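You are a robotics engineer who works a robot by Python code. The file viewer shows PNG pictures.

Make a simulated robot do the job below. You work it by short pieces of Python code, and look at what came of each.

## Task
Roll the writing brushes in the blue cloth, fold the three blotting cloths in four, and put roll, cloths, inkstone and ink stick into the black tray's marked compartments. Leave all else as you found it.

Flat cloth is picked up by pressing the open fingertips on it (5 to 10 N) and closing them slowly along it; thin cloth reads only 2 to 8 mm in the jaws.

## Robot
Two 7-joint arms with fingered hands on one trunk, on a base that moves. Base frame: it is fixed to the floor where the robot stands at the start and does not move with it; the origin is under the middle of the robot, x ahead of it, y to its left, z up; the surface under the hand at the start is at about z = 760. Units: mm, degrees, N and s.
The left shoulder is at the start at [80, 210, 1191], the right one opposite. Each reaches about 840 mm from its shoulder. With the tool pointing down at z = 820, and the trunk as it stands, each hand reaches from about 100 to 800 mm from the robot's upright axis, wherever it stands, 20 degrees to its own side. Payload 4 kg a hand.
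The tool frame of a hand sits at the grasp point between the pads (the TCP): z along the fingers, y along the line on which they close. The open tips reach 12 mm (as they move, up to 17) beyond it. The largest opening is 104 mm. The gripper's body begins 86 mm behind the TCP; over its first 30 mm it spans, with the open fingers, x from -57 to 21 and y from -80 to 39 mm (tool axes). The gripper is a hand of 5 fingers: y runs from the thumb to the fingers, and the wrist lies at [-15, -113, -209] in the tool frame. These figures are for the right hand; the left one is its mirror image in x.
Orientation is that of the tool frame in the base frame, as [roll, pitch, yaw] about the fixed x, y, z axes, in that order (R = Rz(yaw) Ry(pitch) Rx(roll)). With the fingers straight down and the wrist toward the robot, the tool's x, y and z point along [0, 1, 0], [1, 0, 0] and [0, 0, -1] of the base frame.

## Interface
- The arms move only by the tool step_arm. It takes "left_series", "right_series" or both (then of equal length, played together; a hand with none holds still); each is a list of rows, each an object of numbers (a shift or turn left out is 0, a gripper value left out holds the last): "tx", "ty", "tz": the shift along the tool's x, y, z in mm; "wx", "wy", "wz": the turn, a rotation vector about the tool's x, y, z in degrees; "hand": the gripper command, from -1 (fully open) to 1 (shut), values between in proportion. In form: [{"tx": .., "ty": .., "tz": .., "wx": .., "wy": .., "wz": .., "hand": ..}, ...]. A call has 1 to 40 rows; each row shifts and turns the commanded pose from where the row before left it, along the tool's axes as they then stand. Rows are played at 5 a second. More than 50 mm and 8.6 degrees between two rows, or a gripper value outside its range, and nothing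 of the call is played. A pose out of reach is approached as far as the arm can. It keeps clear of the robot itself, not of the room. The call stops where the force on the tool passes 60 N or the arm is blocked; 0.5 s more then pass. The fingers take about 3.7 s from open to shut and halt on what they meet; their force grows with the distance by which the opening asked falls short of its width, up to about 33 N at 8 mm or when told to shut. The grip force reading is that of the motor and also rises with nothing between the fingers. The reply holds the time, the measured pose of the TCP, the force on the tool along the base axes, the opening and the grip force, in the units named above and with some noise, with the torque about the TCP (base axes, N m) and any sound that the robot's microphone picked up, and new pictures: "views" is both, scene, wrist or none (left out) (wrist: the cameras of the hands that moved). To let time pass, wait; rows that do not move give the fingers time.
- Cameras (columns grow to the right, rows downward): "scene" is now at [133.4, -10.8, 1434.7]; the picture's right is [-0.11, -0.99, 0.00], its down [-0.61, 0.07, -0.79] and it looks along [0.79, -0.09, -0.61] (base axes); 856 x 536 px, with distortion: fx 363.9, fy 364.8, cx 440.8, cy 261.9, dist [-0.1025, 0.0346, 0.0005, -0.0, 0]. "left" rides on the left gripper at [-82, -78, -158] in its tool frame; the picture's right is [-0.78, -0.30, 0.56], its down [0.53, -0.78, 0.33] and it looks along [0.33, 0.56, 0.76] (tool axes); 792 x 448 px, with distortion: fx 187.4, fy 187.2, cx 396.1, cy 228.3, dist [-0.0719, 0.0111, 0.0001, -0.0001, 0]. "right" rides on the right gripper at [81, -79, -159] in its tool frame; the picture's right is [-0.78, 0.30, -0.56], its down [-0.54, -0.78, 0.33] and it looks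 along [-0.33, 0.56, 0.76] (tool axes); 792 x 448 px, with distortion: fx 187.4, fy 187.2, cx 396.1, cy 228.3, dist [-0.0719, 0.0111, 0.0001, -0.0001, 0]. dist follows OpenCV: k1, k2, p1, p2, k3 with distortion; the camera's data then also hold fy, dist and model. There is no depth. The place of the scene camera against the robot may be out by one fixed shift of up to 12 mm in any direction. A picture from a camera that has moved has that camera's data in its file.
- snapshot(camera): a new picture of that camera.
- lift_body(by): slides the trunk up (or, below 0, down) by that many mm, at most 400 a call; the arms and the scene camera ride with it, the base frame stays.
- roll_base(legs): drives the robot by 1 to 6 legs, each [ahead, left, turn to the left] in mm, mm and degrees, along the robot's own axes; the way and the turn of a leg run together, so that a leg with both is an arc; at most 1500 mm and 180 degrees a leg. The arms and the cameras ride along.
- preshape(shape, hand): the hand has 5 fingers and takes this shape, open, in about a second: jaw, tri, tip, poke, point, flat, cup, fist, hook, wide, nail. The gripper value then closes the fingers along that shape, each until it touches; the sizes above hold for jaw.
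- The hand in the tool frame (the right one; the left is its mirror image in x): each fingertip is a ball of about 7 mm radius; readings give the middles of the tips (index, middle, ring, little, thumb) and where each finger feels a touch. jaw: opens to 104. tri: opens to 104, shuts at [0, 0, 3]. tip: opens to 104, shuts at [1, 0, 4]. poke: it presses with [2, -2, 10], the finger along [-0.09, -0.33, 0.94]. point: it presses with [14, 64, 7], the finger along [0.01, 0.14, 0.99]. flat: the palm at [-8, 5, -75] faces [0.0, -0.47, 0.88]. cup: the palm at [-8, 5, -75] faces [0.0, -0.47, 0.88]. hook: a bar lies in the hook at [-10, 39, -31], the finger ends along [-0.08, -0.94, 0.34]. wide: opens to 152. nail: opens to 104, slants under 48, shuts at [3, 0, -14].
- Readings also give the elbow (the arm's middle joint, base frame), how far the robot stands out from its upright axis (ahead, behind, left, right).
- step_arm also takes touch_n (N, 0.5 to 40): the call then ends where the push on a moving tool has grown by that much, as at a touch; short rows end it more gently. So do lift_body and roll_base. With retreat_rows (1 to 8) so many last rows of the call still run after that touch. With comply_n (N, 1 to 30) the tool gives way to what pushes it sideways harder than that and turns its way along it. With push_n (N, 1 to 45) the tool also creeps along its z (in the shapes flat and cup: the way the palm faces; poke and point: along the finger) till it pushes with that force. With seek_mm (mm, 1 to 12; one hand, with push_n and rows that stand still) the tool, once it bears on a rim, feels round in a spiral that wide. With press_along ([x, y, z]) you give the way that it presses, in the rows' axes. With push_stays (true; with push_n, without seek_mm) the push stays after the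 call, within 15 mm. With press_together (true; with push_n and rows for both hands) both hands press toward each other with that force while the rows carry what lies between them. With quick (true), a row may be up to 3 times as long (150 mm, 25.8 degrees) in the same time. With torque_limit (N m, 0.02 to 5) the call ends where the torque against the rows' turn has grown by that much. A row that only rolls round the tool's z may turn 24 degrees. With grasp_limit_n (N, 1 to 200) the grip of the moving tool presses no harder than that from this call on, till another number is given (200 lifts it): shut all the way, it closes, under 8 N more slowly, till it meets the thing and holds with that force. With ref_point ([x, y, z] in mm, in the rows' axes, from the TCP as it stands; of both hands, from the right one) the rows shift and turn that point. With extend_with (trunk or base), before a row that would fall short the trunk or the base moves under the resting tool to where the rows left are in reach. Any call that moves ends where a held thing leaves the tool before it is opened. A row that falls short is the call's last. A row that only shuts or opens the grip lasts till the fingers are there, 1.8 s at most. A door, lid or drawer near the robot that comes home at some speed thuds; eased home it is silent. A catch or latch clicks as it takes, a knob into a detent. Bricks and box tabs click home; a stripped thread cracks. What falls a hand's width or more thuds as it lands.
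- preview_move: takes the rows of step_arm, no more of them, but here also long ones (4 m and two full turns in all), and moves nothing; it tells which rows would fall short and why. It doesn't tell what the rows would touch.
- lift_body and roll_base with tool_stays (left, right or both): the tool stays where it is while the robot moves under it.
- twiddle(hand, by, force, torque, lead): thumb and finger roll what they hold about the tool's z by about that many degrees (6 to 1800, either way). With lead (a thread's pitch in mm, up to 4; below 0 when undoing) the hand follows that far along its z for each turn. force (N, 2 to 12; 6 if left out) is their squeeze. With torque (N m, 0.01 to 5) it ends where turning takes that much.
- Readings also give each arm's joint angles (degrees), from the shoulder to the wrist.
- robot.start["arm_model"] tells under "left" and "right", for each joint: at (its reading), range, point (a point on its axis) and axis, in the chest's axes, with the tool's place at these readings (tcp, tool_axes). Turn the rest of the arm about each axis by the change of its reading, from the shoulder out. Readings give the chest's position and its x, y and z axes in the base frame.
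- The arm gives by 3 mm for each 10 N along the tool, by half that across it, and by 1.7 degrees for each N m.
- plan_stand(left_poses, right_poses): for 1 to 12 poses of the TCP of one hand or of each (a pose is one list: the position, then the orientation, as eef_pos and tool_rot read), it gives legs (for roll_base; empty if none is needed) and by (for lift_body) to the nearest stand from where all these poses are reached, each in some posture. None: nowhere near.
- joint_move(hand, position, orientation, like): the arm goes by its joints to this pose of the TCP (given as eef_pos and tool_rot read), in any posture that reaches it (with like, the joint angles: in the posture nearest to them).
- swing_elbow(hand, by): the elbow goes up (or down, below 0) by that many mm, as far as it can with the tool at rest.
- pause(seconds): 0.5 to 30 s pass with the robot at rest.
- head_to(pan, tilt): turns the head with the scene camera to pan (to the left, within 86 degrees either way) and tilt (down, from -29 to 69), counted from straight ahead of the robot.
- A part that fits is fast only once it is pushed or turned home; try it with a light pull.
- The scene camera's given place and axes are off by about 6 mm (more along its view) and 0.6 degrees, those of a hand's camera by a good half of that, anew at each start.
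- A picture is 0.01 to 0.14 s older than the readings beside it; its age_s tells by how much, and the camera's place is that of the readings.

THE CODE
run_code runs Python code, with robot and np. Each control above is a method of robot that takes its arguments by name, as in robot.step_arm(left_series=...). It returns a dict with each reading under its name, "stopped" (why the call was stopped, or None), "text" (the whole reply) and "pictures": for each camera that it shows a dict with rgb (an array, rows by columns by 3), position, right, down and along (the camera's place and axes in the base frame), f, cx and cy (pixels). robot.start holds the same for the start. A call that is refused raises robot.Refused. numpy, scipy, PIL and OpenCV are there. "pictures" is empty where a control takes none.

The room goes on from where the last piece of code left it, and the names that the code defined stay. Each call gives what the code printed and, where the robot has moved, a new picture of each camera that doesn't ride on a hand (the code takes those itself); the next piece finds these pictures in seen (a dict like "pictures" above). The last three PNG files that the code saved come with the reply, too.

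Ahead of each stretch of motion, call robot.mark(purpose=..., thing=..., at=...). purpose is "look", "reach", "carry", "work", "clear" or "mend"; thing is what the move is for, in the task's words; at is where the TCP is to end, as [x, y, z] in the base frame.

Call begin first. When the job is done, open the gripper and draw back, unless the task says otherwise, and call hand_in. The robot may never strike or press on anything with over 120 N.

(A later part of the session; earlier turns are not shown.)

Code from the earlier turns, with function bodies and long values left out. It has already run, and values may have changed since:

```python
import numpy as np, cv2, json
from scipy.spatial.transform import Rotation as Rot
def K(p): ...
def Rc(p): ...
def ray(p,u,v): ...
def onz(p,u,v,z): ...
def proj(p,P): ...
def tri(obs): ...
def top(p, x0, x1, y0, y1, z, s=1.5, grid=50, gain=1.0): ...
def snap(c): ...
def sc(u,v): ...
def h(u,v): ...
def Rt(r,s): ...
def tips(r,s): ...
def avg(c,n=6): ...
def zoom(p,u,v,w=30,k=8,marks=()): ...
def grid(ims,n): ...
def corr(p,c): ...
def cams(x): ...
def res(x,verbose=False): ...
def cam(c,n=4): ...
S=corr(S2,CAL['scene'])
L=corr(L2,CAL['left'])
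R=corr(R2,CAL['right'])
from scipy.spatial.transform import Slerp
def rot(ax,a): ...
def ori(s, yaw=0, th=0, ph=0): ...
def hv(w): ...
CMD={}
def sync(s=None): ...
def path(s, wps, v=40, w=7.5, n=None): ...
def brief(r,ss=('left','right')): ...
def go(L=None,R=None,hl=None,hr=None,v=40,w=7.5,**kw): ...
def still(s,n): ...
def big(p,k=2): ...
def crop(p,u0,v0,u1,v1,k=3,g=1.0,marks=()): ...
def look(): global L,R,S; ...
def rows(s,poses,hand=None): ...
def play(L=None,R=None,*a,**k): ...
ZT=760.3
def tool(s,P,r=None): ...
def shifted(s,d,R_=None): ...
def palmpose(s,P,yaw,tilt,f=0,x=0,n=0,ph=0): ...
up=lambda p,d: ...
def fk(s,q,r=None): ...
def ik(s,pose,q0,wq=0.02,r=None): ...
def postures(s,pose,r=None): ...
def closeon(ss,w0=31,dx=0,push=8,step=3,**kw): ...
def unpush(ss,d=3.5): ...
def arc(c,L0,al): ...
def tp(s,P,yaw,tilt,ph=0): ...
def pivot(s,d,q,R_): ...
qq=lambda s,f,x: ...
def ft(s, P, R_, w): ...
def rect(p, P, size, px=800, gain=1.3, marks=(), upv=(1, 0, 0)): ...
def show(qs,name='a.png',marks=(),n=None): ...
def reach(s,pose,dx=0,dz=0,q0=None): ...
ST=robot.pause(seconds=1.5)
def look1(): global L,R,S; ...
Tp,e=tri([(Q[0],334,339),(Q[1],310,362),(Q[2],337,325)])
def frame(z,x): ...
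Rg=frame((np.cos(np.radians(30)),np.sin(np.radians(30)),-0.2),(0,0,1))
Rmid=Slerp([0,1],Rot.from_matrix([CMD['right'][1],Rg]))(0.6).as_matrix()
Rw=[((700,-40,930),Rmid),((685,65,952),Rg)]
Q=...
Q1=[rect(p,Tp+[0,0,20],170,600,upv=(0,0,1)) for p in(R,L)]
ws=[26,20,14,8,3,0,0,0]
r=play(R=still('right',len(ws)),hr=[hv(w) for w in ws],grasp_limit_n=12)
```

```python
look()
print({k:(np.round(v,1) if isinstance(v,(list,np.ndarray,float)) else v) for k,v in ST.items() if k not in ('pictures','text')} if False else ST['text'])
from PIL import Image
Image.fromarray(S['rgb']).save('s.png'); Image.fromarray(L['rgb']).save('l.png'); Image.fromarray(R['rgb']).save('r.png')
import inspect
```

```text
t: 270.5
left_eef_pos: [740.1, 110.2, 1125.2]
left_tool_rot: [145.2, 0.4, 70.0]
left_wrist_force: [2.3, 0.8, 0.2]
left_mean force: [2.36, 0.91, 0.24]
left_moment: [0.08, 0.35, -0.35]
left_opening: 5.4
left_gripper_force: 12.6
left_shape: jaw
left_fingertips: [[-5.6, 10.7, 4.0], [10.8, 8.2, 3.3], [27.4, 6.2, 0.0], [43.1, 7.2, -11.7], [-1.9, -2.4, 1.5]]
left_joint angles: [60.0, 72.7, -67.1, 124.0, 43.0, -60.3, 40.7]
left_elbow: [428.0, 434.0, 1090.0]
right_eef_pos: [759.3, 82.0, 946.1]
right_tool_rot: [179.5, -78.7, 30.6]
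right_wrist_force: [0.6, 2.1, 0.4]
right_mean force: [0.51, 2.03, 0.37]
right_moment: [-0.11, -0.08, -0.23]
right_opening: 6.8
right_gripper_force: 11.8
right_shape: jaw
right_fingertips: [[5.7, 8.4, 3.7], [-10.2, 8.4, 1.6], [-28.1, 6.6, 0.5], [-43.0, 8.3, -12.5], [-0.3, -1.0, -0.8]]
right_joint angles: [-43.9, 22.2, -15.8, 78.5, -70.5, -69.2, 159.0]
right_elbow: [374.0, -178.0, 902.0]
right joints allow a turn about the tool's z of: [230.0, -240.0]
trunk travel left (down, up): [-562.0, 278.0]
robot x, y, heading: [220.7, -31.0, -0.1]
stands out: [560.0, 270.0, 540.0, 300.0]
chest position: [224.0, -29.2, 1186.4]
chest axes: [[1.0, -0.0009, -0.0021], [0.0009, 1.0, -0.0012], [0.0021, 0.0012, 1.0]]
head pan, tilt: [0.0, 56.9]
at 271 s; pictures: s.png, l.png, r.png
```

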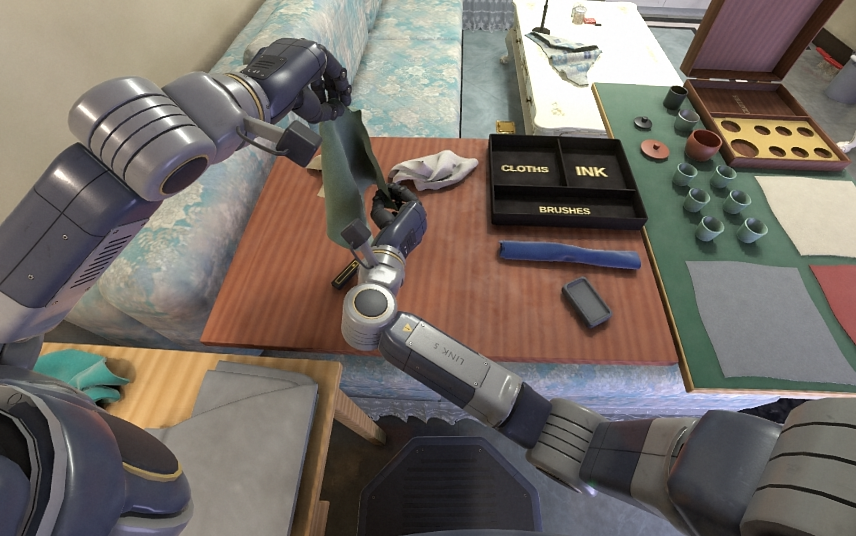

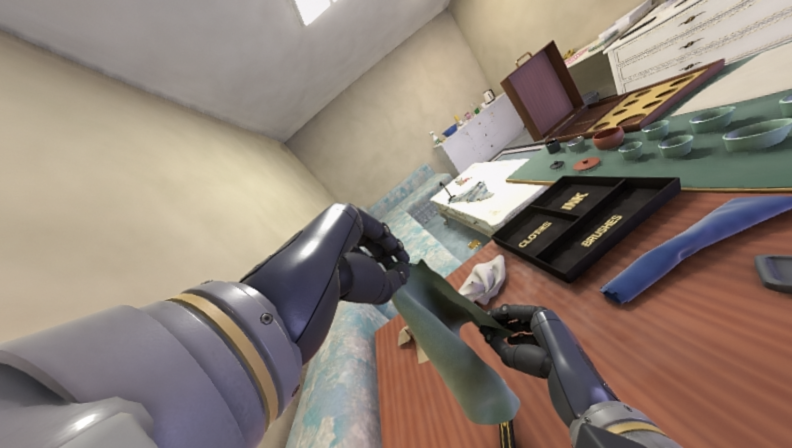

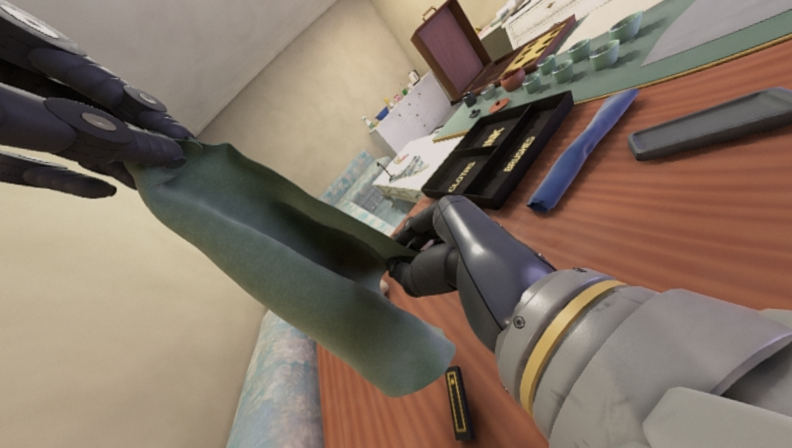

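```python
P=np.array([759,82,946.])
show([rect(S,P,200,600,1.6),rect(L,P,200,600,1.6),rect(R,P,200,600,1.6)],'a.png')
show([rect(S,[750,110,1000],420,600,1.6),rect(L,[750,110,1000],420,600,1.6),rect(R,[750,110,1000],420,600,1.6)],'b.png')
print(CMD)
```

```text
{'left': (array([ 740.1,  110.2, 1125.2]), array([[ 0.34037488,  0.77313399,  0.53517173],
       [ 0.94027524, -0.2766926 , -0.198302  ],
       [-0.00523596,  0.57070574, -0.82113795]])), 'right': (array([759.5,  82. , 946.2]), array([[ 0.16718567,  0.50165379,  0.84875935],
       [ 0.09887333, -0.86506682,  0.49181649],
       [ 0.98095516,  0.00169499, -0.19422696]]))}
at 271 s; pictures: a.png, b.png
```

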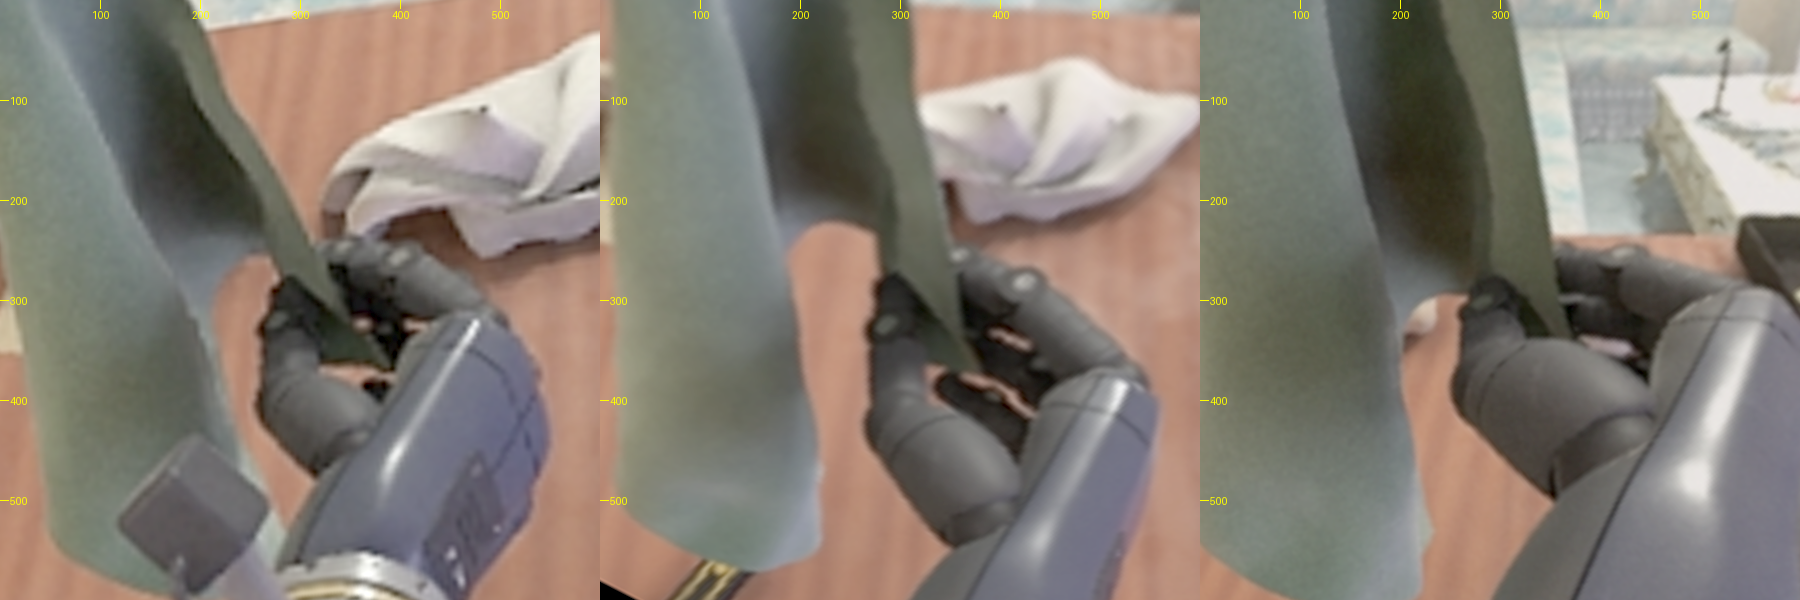

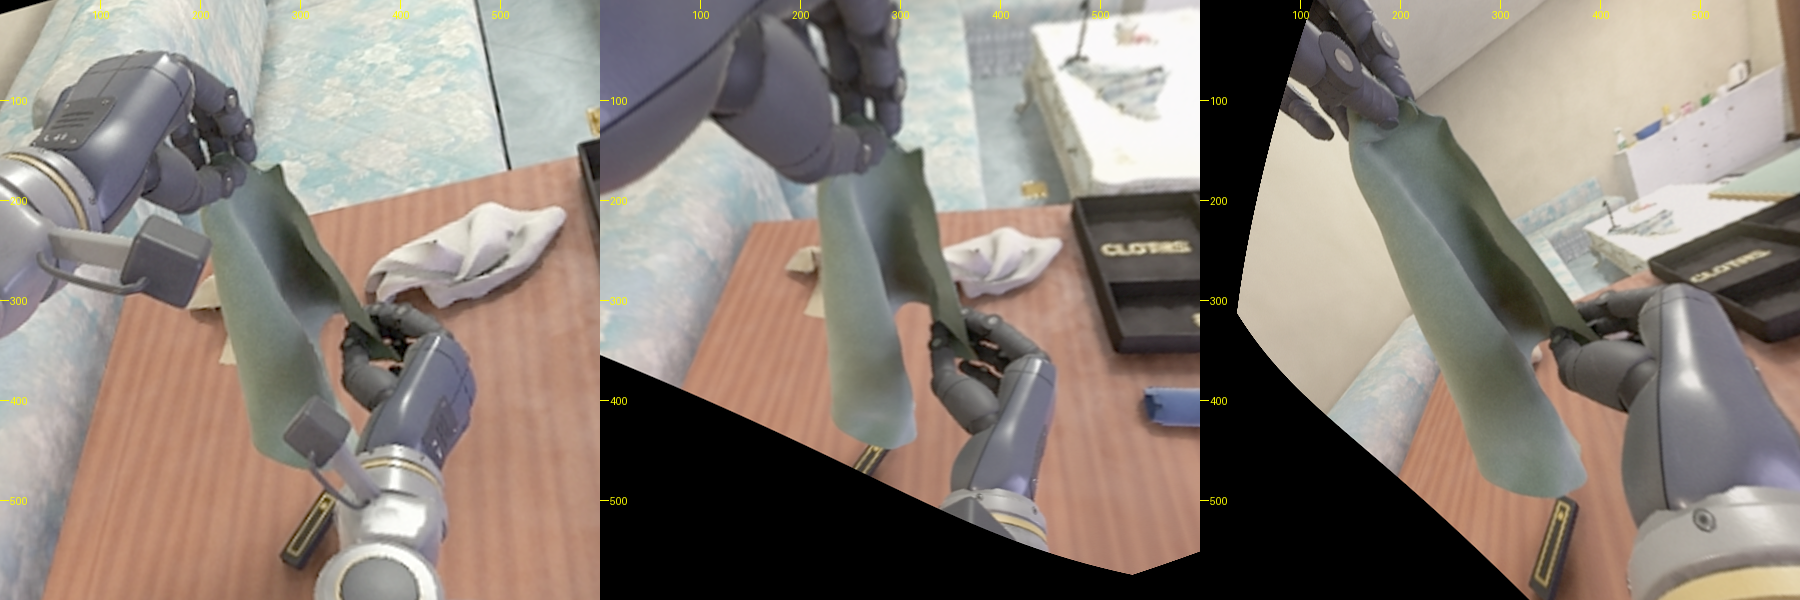

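```python
RL=ori('left',-8,-35,6);RR_=ori('right',8,-35,6)
pl0,Rl0=CMD['left'];pr0,Rr0=CMD['right']
pl1=np.array([745,100,1030.]);d0=pr0-pl0;d1=np.array([0,-180,0.])
n=16;u=np.arange(1,n+1)/n;u=0.5*u+0.5*(3*u*u-2*u**3)
sl=Slerp([0,1],Rot.from_matrix(np.array([Rl0,RL])));sr=Slerp([0,1],Rot.from_matrix(np.array([Rr0,RR_])))
PL=[];PR=[]
for t in u:
    p=pl0+(pl1-pl0)*t**1.6
    d=d0*(1-t)+d1*t;d=d/np.linalg.norm(d)*(182-2*t-12*np.sin(np.pi*t))
    PL.append((p,sl(t).as_matrix()));PR.append((p+d,sr(t).as_matrix()))
for (a,Ra),(b,Rb) in zip(PL,PR):
    ca=a+Ra@np.array([-82,-78,-158]);cb=b+Rb@np.array([81,-79,-159])
    print(b.round(),round(np.linalg.norm(ca-cb)))
print(reach('left',(np.array([745,100,782.]),RL)),reach('right',(np.array([745,-80,782.]),RR_)))
r=play(PL,PR,prev=True)
```

```text
[759.  76. 949.] 155
[759.  67. 951.] 151
[758.  56. 954.] 147
[758.  43. 957.] 142
[757.  28. 962.] 136
[756.  12. 968.] 130
[755.  -5. 975.] 123
[754. -21. 984.] 116
[752. -36. 993.] 111
[ 751.  -48. 1003.] 106
[ 749.  -58. 1011.] 102
[ 748.  -65. 1018.] 99
[ 747.  -71. 1023.] 98
[ 746.  -75. 1027.] 97
[ 745.  -78. 1029.] 97
[ 745.  -80. 1030.] 97
([104, 18, -125, 93, -18, -13, 39], np.float64(0.1), [261, 275, 904]) ([-46, -5, 23, 90, -35, -17, 44], np.float64(0.1), [265, -266, 889])
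every row is in reach
left fingertips at the last pose, as now bent (base frame): [[755.0, 93.0, 1033.0], [756.0, 110.0, 1031.0], [756.0, 127.0, 1031.0], [753.0, 144.0, 1040.0], [743.0, 100.0, 1027.0]]
right fingertips at the last pose, as now bent (base frame): [[753.0, -72.0, 1033.0], [756.0, -89.0, 1033.0], [756.0, -106.0, 1030.0], [753.0, -123.0, 1041.0], [744.0, -80.0, 1030.0]]
at 271 s; pictures: scene
```

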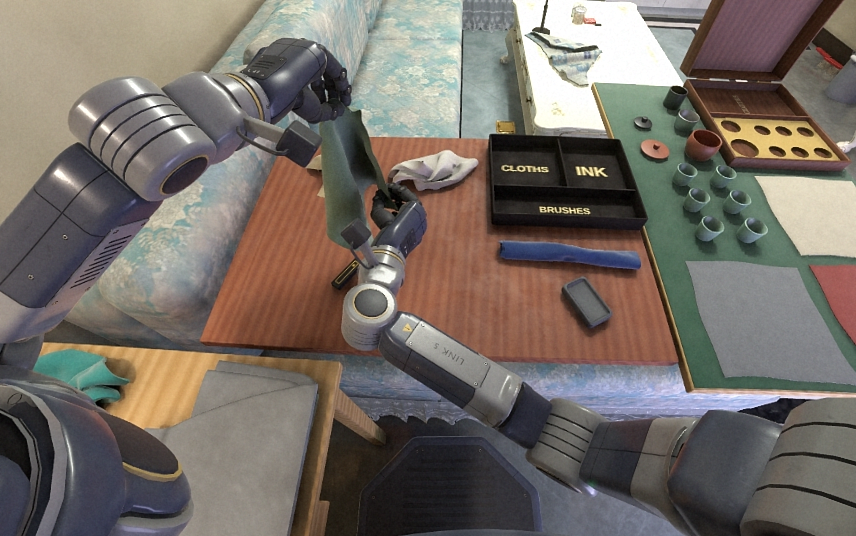

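```python
robot.mark(purpose='work',thing='green blotting cloth',at=[745,-80,1030])
r=play(PL,PR);look()
P=[745,10,930]
show([rect(S,P,420,600,1.5),rect(L,P,420,600,1.5,upv=(0,0,1)),rect(R,P,420,600,1.5,upv=(0,0,1))],'a.png')
```

```text
t 274.3 stopped: None
  left [745.3, 100.0, 1029.7] [144.7, 4.6, 78.4] F [2.5, -0.3, 1.2] open 5.4 grip 12.1 j [61, 52, -85, 125, 11, -58, 50] elb [398.0, 396.0, 1002.0]
  right [745.5, -79.5, 1029.8] [144.9, -5.0, 101.2] F [0.3, 1.6, 1.3] open 6.0 grip 12.2 j [-12, 18, -11, 121, -9, -68, 15] elb [376.0, -228.0, 896.0]
  | left joints allow a turn about the tool's z of: [40.0, -70.0]
  | right joints allow a turn about the tool's z of: [210.0, -250.0]
at 275 s; pictures: scene, a.png
```

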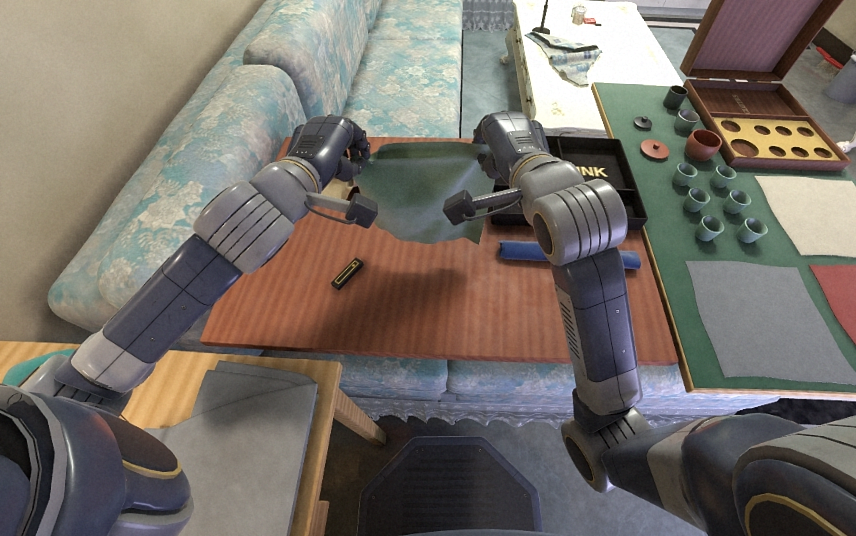

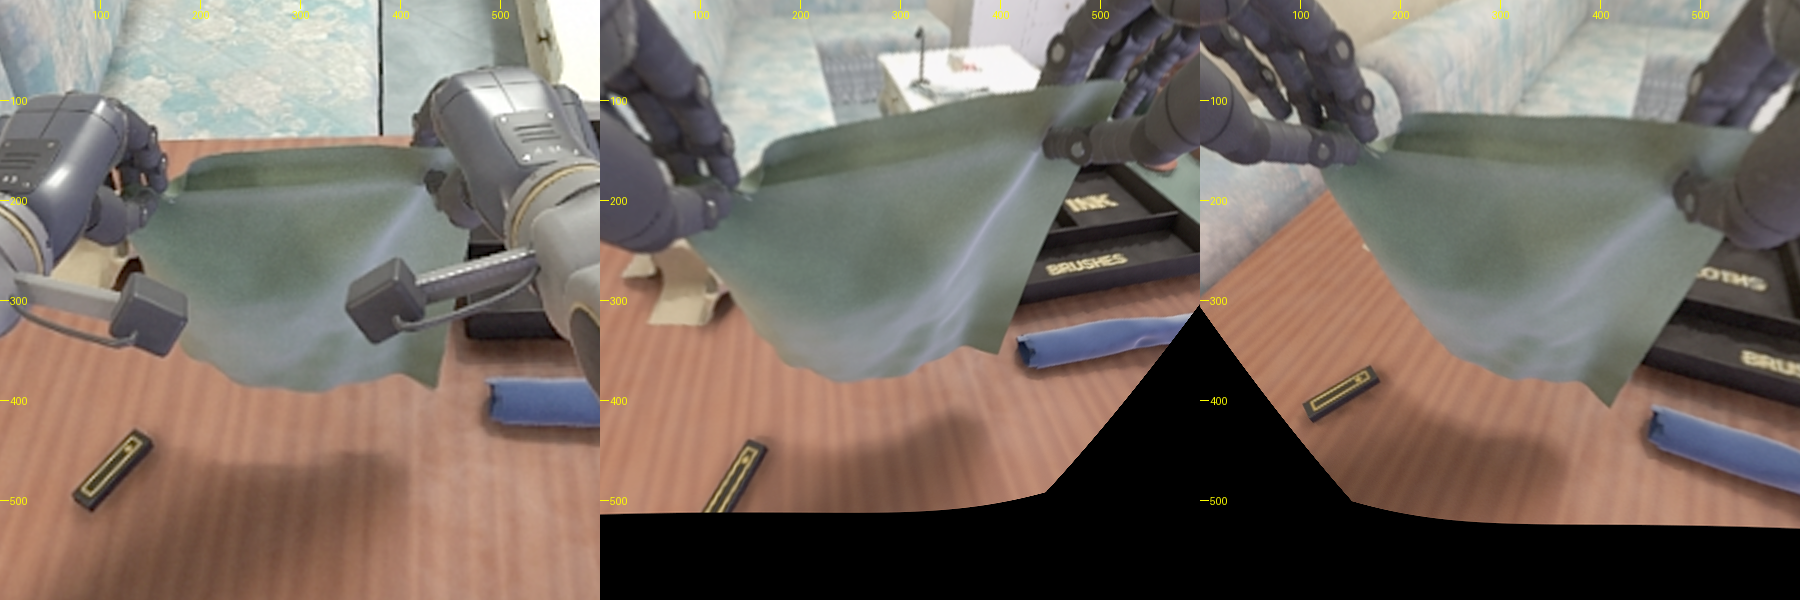

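```python
P=[745,10,930]
qs=[rect(S,P,420,600,1.5),rect(L,P,420,600,1.5,upv=(0,0,1)),rect(R,P,420,600,1.5,upv=(0,0,1))]
print('BR',tri([(qs[0],436,387),(qs[1],397,353),(qs[2],408,406)]))
print('notch',tri([(qs[0],403,373),(qs[1],360,346),(qs[2],383,382)]))
print('BL?',tri([(qs[0],188,348),(qs[1],185,368),(qs[2],250,352)]))
print('top',tri([(qs[0],200,158),(qs[1],180,138),(qs[2],205,115)]))
q2=[rect(p,[745,70,850],240,600,1.3,upv=(0,0,1)) for p in (S,L,R)]
q3=[rect(p,[745,100,1020],160,600,1.6,upv=(0,0,1)) for p in (S,L,R)]
show(q2+q3,n=3)
```

```text
BR (array([747.76906754, -90.13959919, 816.71306862]), [1.1, 0.4, 1.3])
notch (array([779.71425425, -67.41098483, 793.80440602]), [0.9, 0.1, 0.9])
BL? (array([823.95688777, 111.06696121, 756.67543416]), [20.0, 10.5, 29.5])
top (array([ 761.09104043,   64.92211471, 1044.13243529]), [2.0, 0.8, 2.2])
at 275 s; pictures: a.png
```

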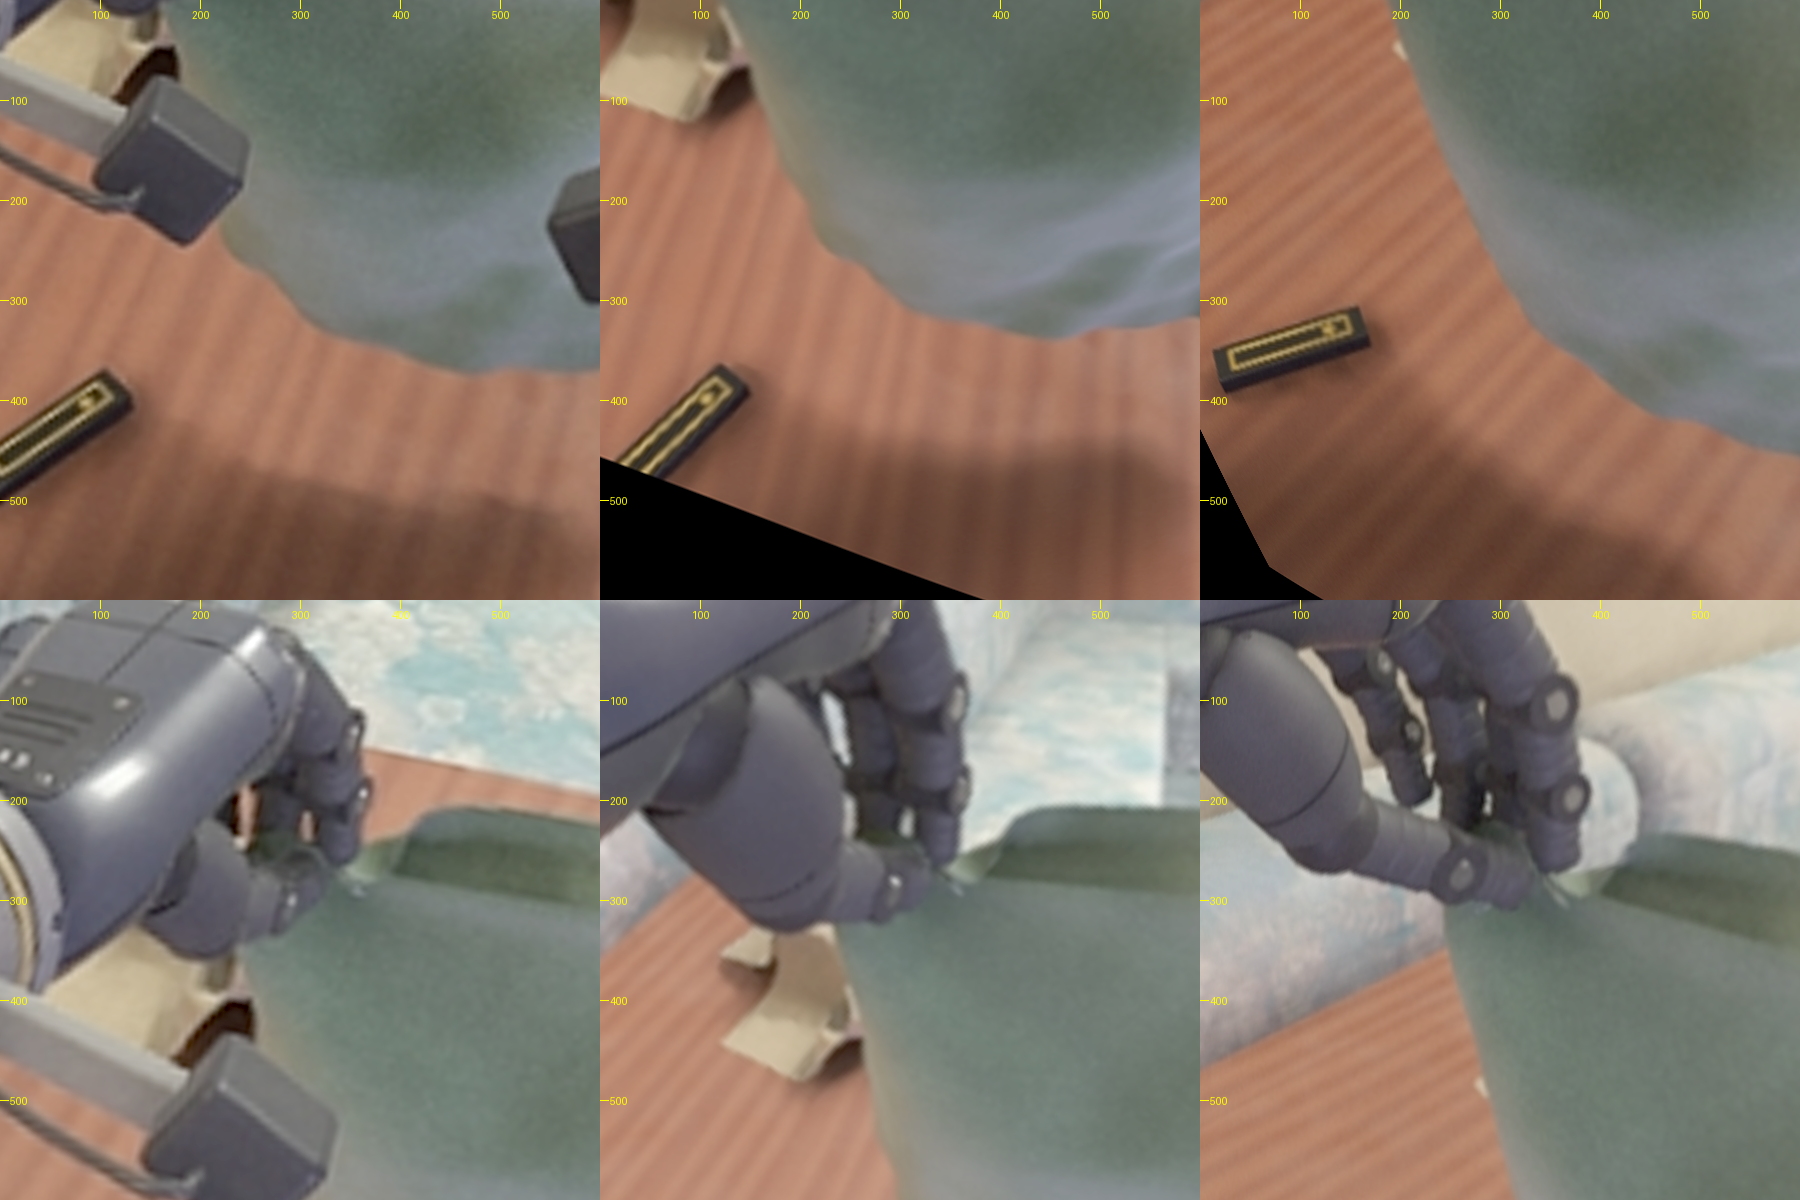

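```python
print(tri([(q2[0],220,248),(q2[1],215,235)]))
print(tri([(q2[0],315,325),(q2[1],305,308),(q2[2],335,330)]))
print(tri([(q2[0],470,375),(q2[1],445,340),(q2[2],455,415)]))
print(tri([(q2[0],260,272),(q2[1],255,265)]))
def onx(p,u,v,x):
    o=np.array(p['position']);a=onz(p,u,v,700);a=np.array([a[0],a[1],700.]);return o+(a-o)*(x-o[0])/(a[0]-o[0])
for x in (720,745,770,800):
    print(x,[onx(q2[1],u,v,x).round() for u,v in ((130,10),(170,140),(215,235),(305,308))])
I=top(S,600,950,-200,250,ZT,2,gain=1.0);I.save('a.png')
```

```text
(array([827.99200446, 123.54434771, 772.53654265]), [2.4, 2.4])
(array([774.92659328,  69.31104768, 793.22019154]), [0.9, 0.2, 1.0])
(array([766.70641652,   1.0177833 , 787.47822193]), [1.6, 1.4, 0.6])
(array([777.70392657,  93.2688767 , 822.64062811]), [1.0, 1.0])
720 [array([ 720.,  105., 1008.]), array([720., 102., 967.]), array([720.,  94., 926.]), array([720.,  66., 886.])]
745 [array([745., 114., 987.]), array([745., 110., 939.]), array([745., 100., 891.]), array([745.,  68., 844.])]
770 [array([770., 122., 967.]), array([770., 118., 912.]), array([770., 107., 856.]), array([770.,  69., 802.])]
800 [array([800., 132., 942.]), array([800., 127., 878.]), array([800., 114., 814.]), array([800.,  71., 751.])]
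at 275 s; pictures: a.png
```

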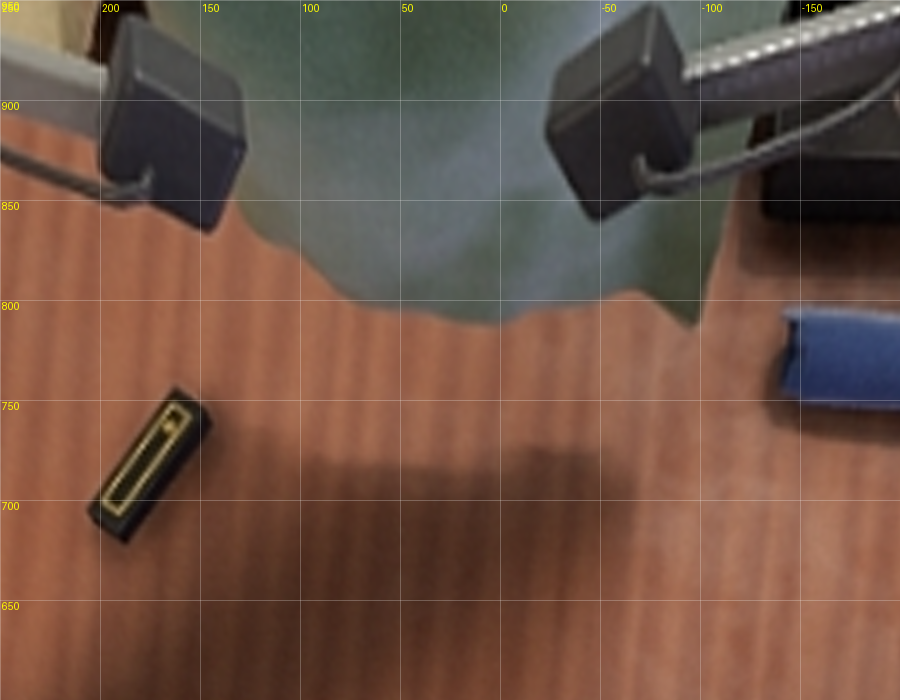

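```python
robot.mark(purpose='work',thing='green blotting cloth',at=[868,-69,872])
W=[(750,998),(785,965),(830,918),(868,872)]
r=go([([x,112,z],RL) for x,z in W],[([x,-69,z],RR_) for x,z in W],v=22);look()
grid([top(p,680,940,-140,190,ZT+2,2,gain=1.3) for p in (S,L,R)],3).save('a.png')
```

```text
t 278.6 stopped: None
  left [869.3, 112.2, 872.0] [144.7, 4.6, 78.4] F [1.4, 1.0, 0.2] open 5.2 grip 11.5 j [50, 42, -84, 84, -3, -25, 52] elb [413.0, 344.0, 961.0]
  right [868.0, -68.0, 872.2] [144.9, -5.0, 101.2] F [0.1, 0.7, 2.2] open 6.0 grip 12.0 j [-10, 20, -9, 81, -9, -30, 17] elb [387.0, -229.0, 899.0]
  | left joints allow a turn about the tool's z of: [320.0, -180.0]
  | right joints allow a turn about the tool's z of: [180.0, -200.0]
at 279 s; pictures: scene, a.png
```

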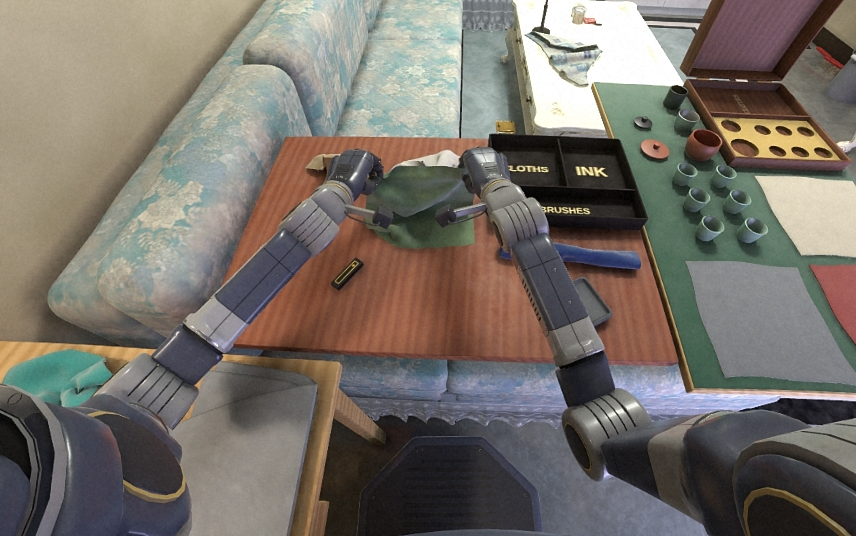

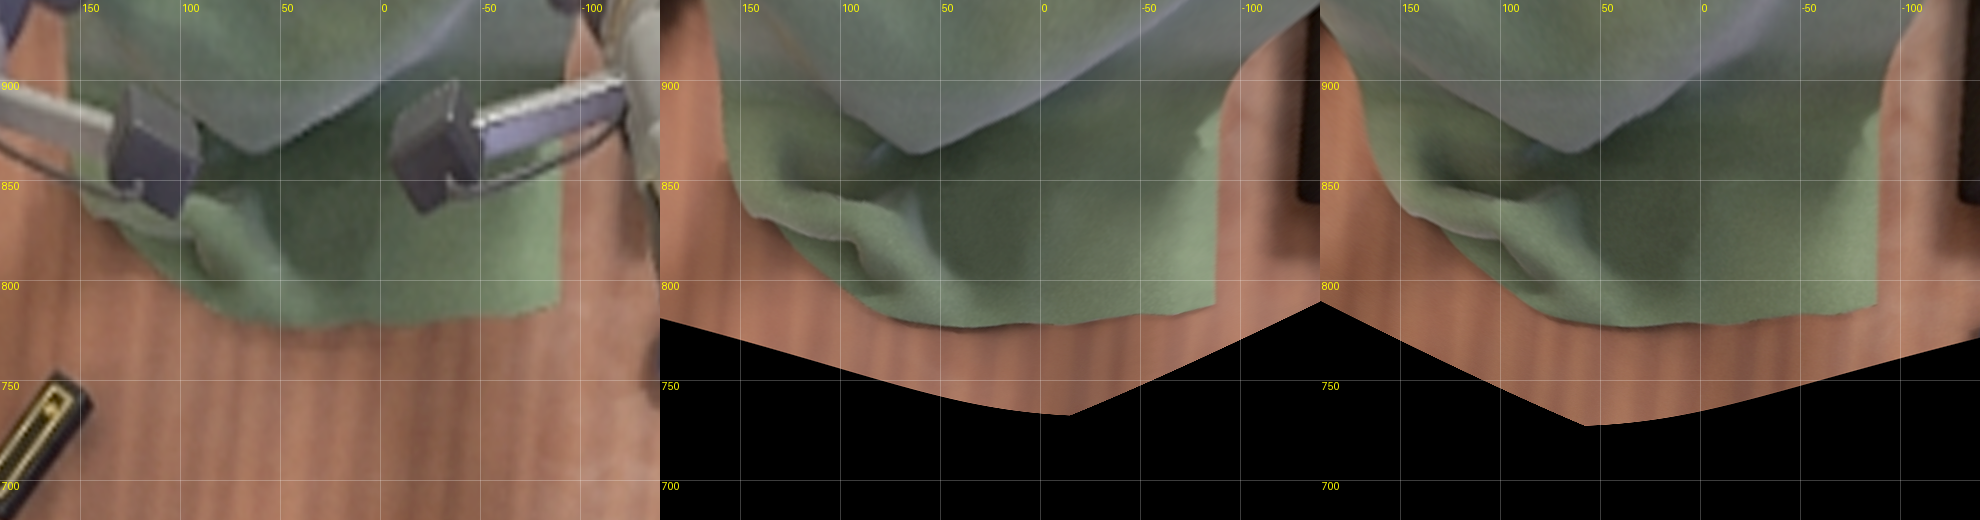

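```python
q2=[rect(p,[830,100,770],170,600,1.5) for p in (S,L,R)]
q3=[rect(p,[860,20,810],330,600,1.5) for p in (S,L,R)]
show(q2+q3,n=3)
```

```text
at 279 s; pictures: a.png
```

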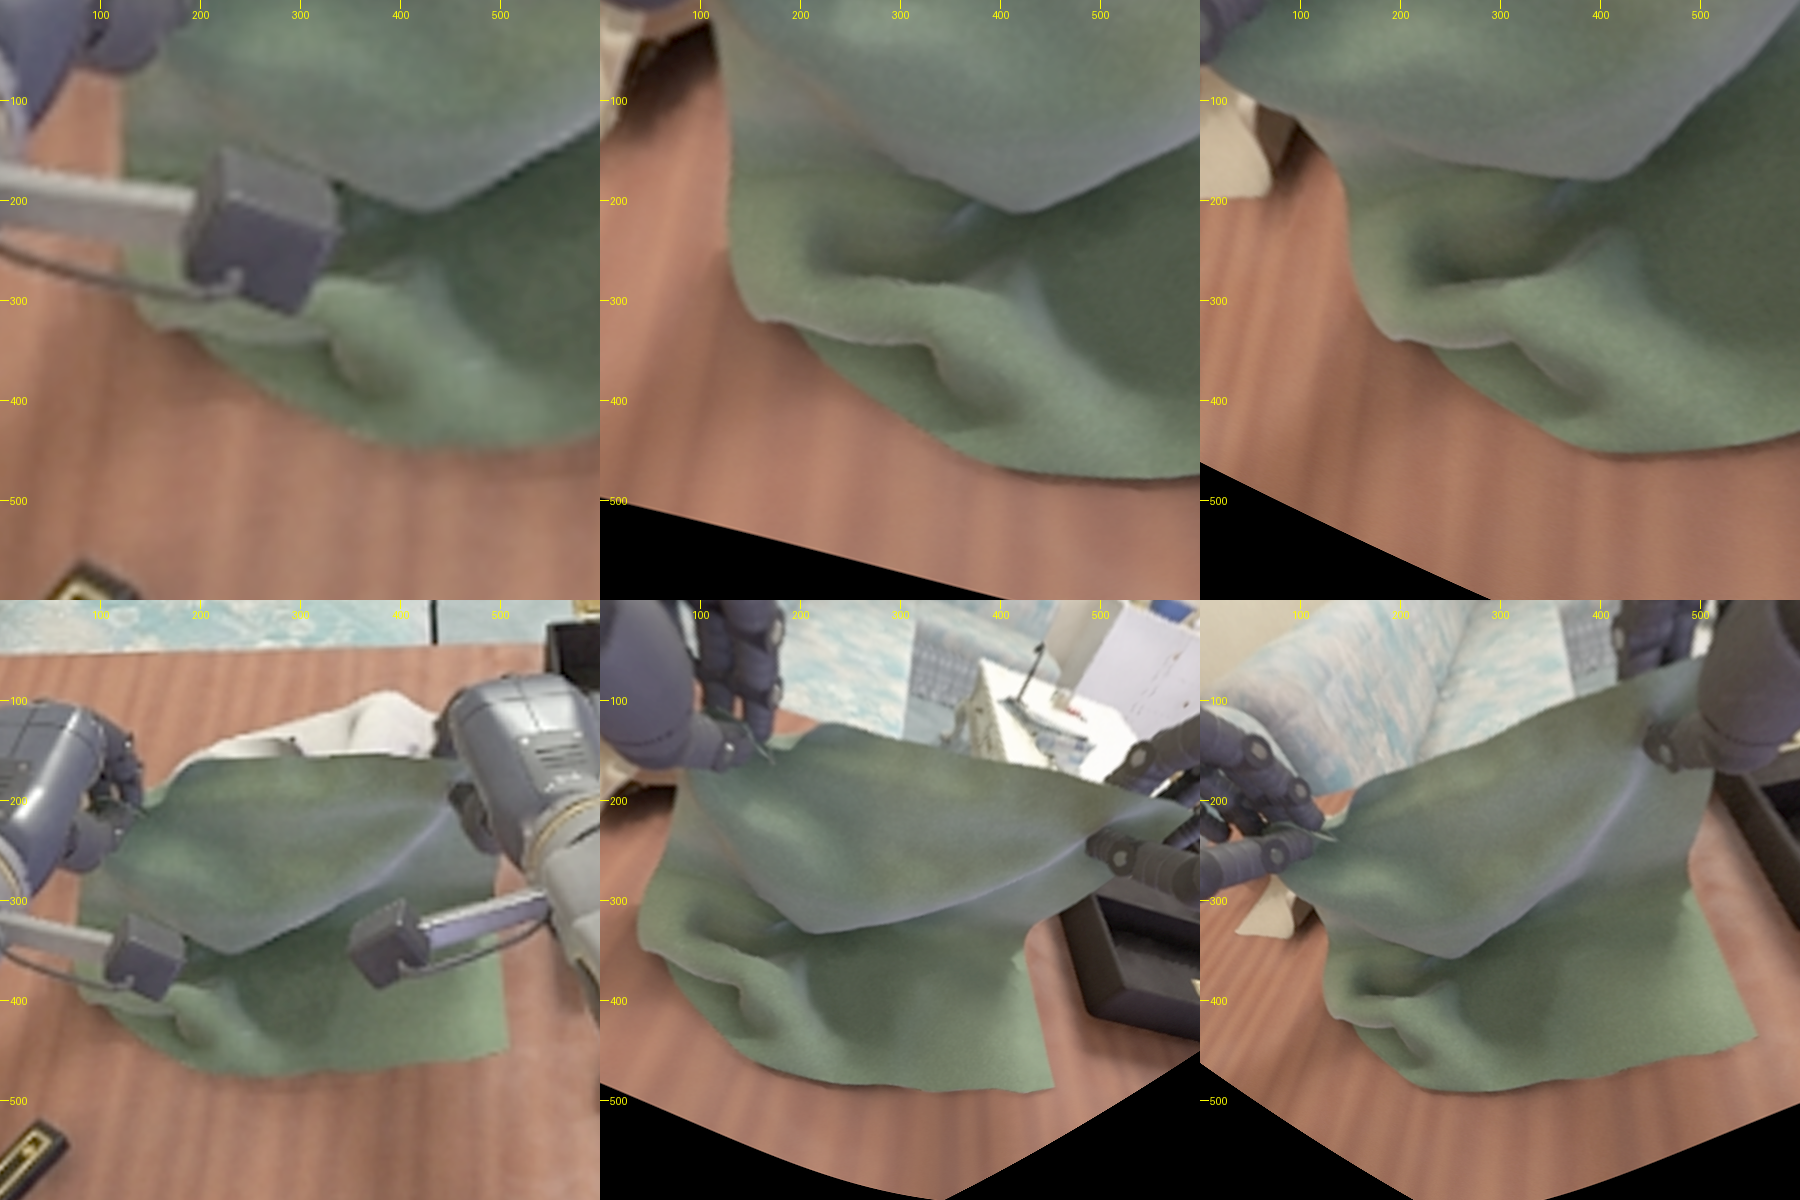

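```python
print([(j['range']) for j in robot.start['arm_model']['left']['joints']] if 'joints' in robot.start['arm_model']['left'] else robot.start['arm_model']['left'].keys())
robot.mark(purpose='mend',thing='green blotting cloth',at=[895,-74,875])
RL2=ori('left',-8,-22,6);RR2=ori('right',8,-22,6)
W=[(820,950,105,0),(745,1022,92,1),(690,1022,88,1)]
A=[([x,y,z],RL2 if k else RL) for x,z,y,k in W];B=[([x,y-184,z],RR2 if k else RR_) for x,z,y,k in W]
r=go(A,B,v=28,prev=True)
if 'every row' in r['text']:
    r=go(A,B,v=28);look()
    P=[700,0,900]
    qs=[rect(S,P,420,600,1.5),rect(L,P,420,600,1.5,upv=(0,0,1)),rect(R,P,420,600,1.5,upv=(0,0,1))];show(qs)
```

```text
dict_keys(['at', 'range', 'point', 'axis', 'slides', 'tcp', 'tool_axes'])
every row is in reach
left fingertips at the last pose, as now bent (base frame): [[700.0, 81.0, 1022.0], [701.0, 98.0, 1020.0], [701.0, 115.0, 1021.0], [700.0, 132.0, 1031.0], [689.0, 88.0, 1020.0]]
right fingertips at the last pose, as now bent (base frame): [[698.0, -88.0, 1023.0], [702.0, -105.0, 1022.0], [700.0, -123.0, 1021.0], [700.0, -139.0, 1032.0], [690.0, -97.0, 1023.0]]
t 282.1 stopped: None
  left [690.7, 88.1, 1021.4] [157.5, 5.4, 79.7] F [2.3, 0.5, 0.6] open 5.2 grip 12.2 j [56, 61, -81, 131, 25, -76, 56] elb [431.0, 407.0, 1038.0]
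  right [690.3, -95.4, 1022.6] [158.1, -5.8, 100.1] F [1.5, 0.9, 0.7] open 6.0 grip 11.6 j [-12, 23, -11, 128, -5, -92, 14] elb [398.0, -224.0, 902.0]
  | left joints allow a turn about the tool's z of: [230.0, -40.0]
  | right joints allow a turn about the tool's z of: [190.0, -240.0]
at 283 s; pictures: scene, a.png
```

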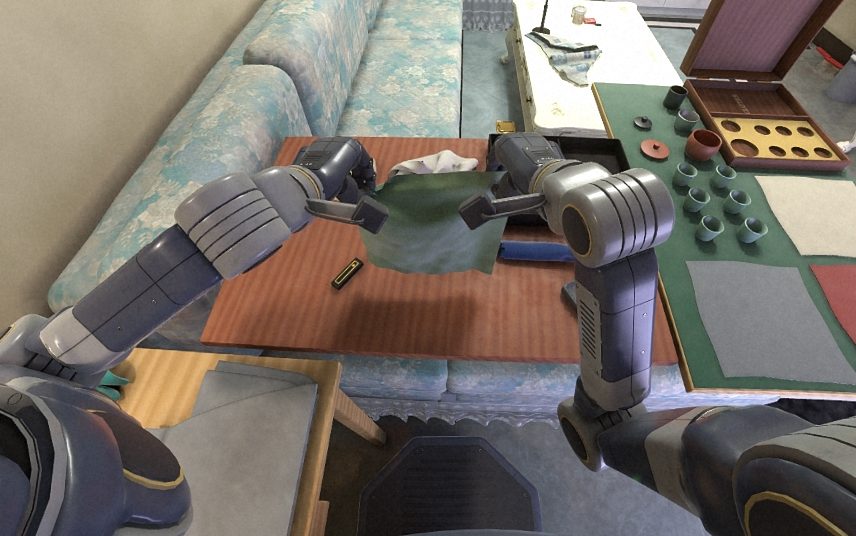

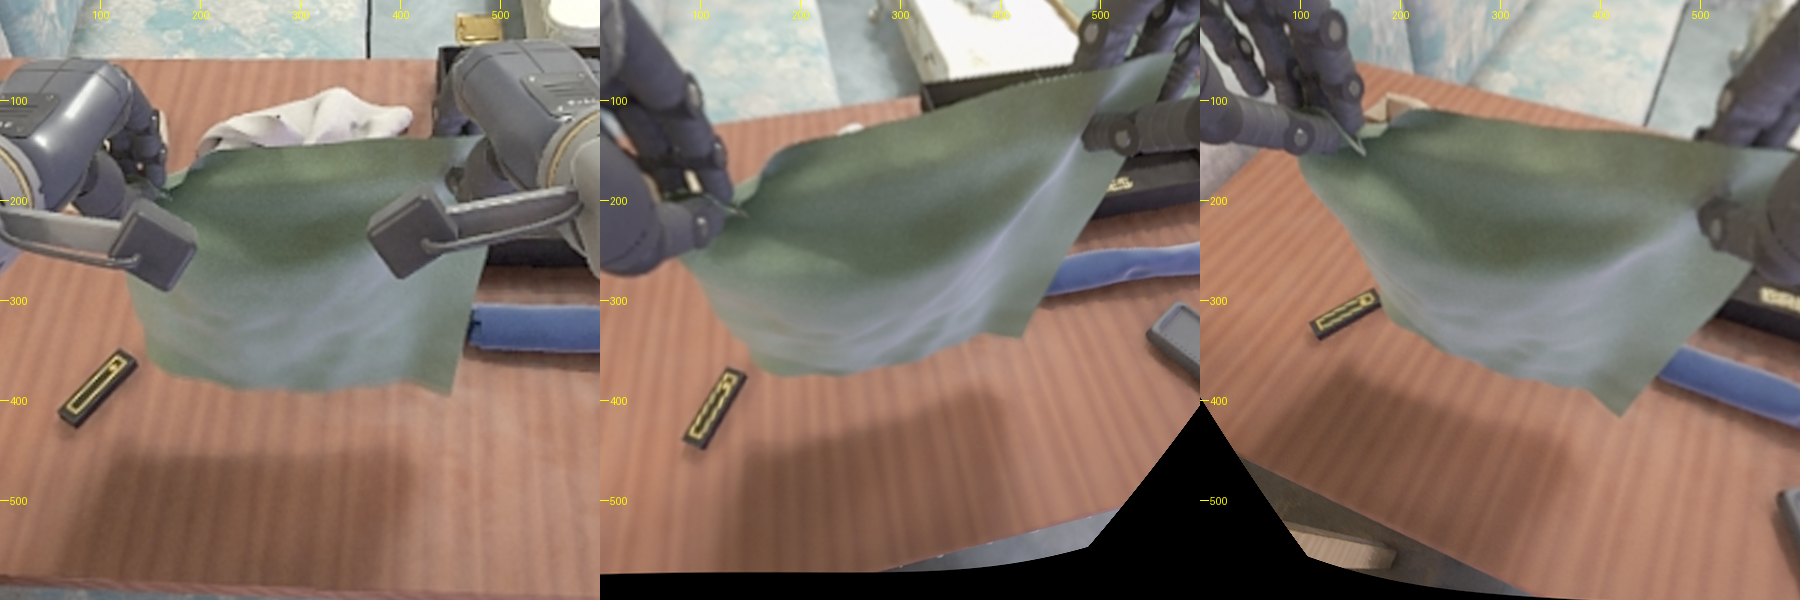

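```python
print('BR',tri([(qs[0],450,395),(qs[1],421,338),(qs[2],420,416)]))
q2=[rect(p,[700,90,800],160,600,1.3,upv=(0,0,1)) for p in (S,L,R)]
q3=[rect(p,[690,88,1020],130,600,1.7,upv=(0,0,1)) for p in (L,R)]+[rect(L,[690,-96,1020],130,600,1.7,upv=(0,0,1))]
show(q2+q3,n=3)
```

```text
BR (array([ 687.31480819, -114.20987917,  793.17868305]), [3.2, 5.0, 2.1])
at 283 s; pictures: a.png
```

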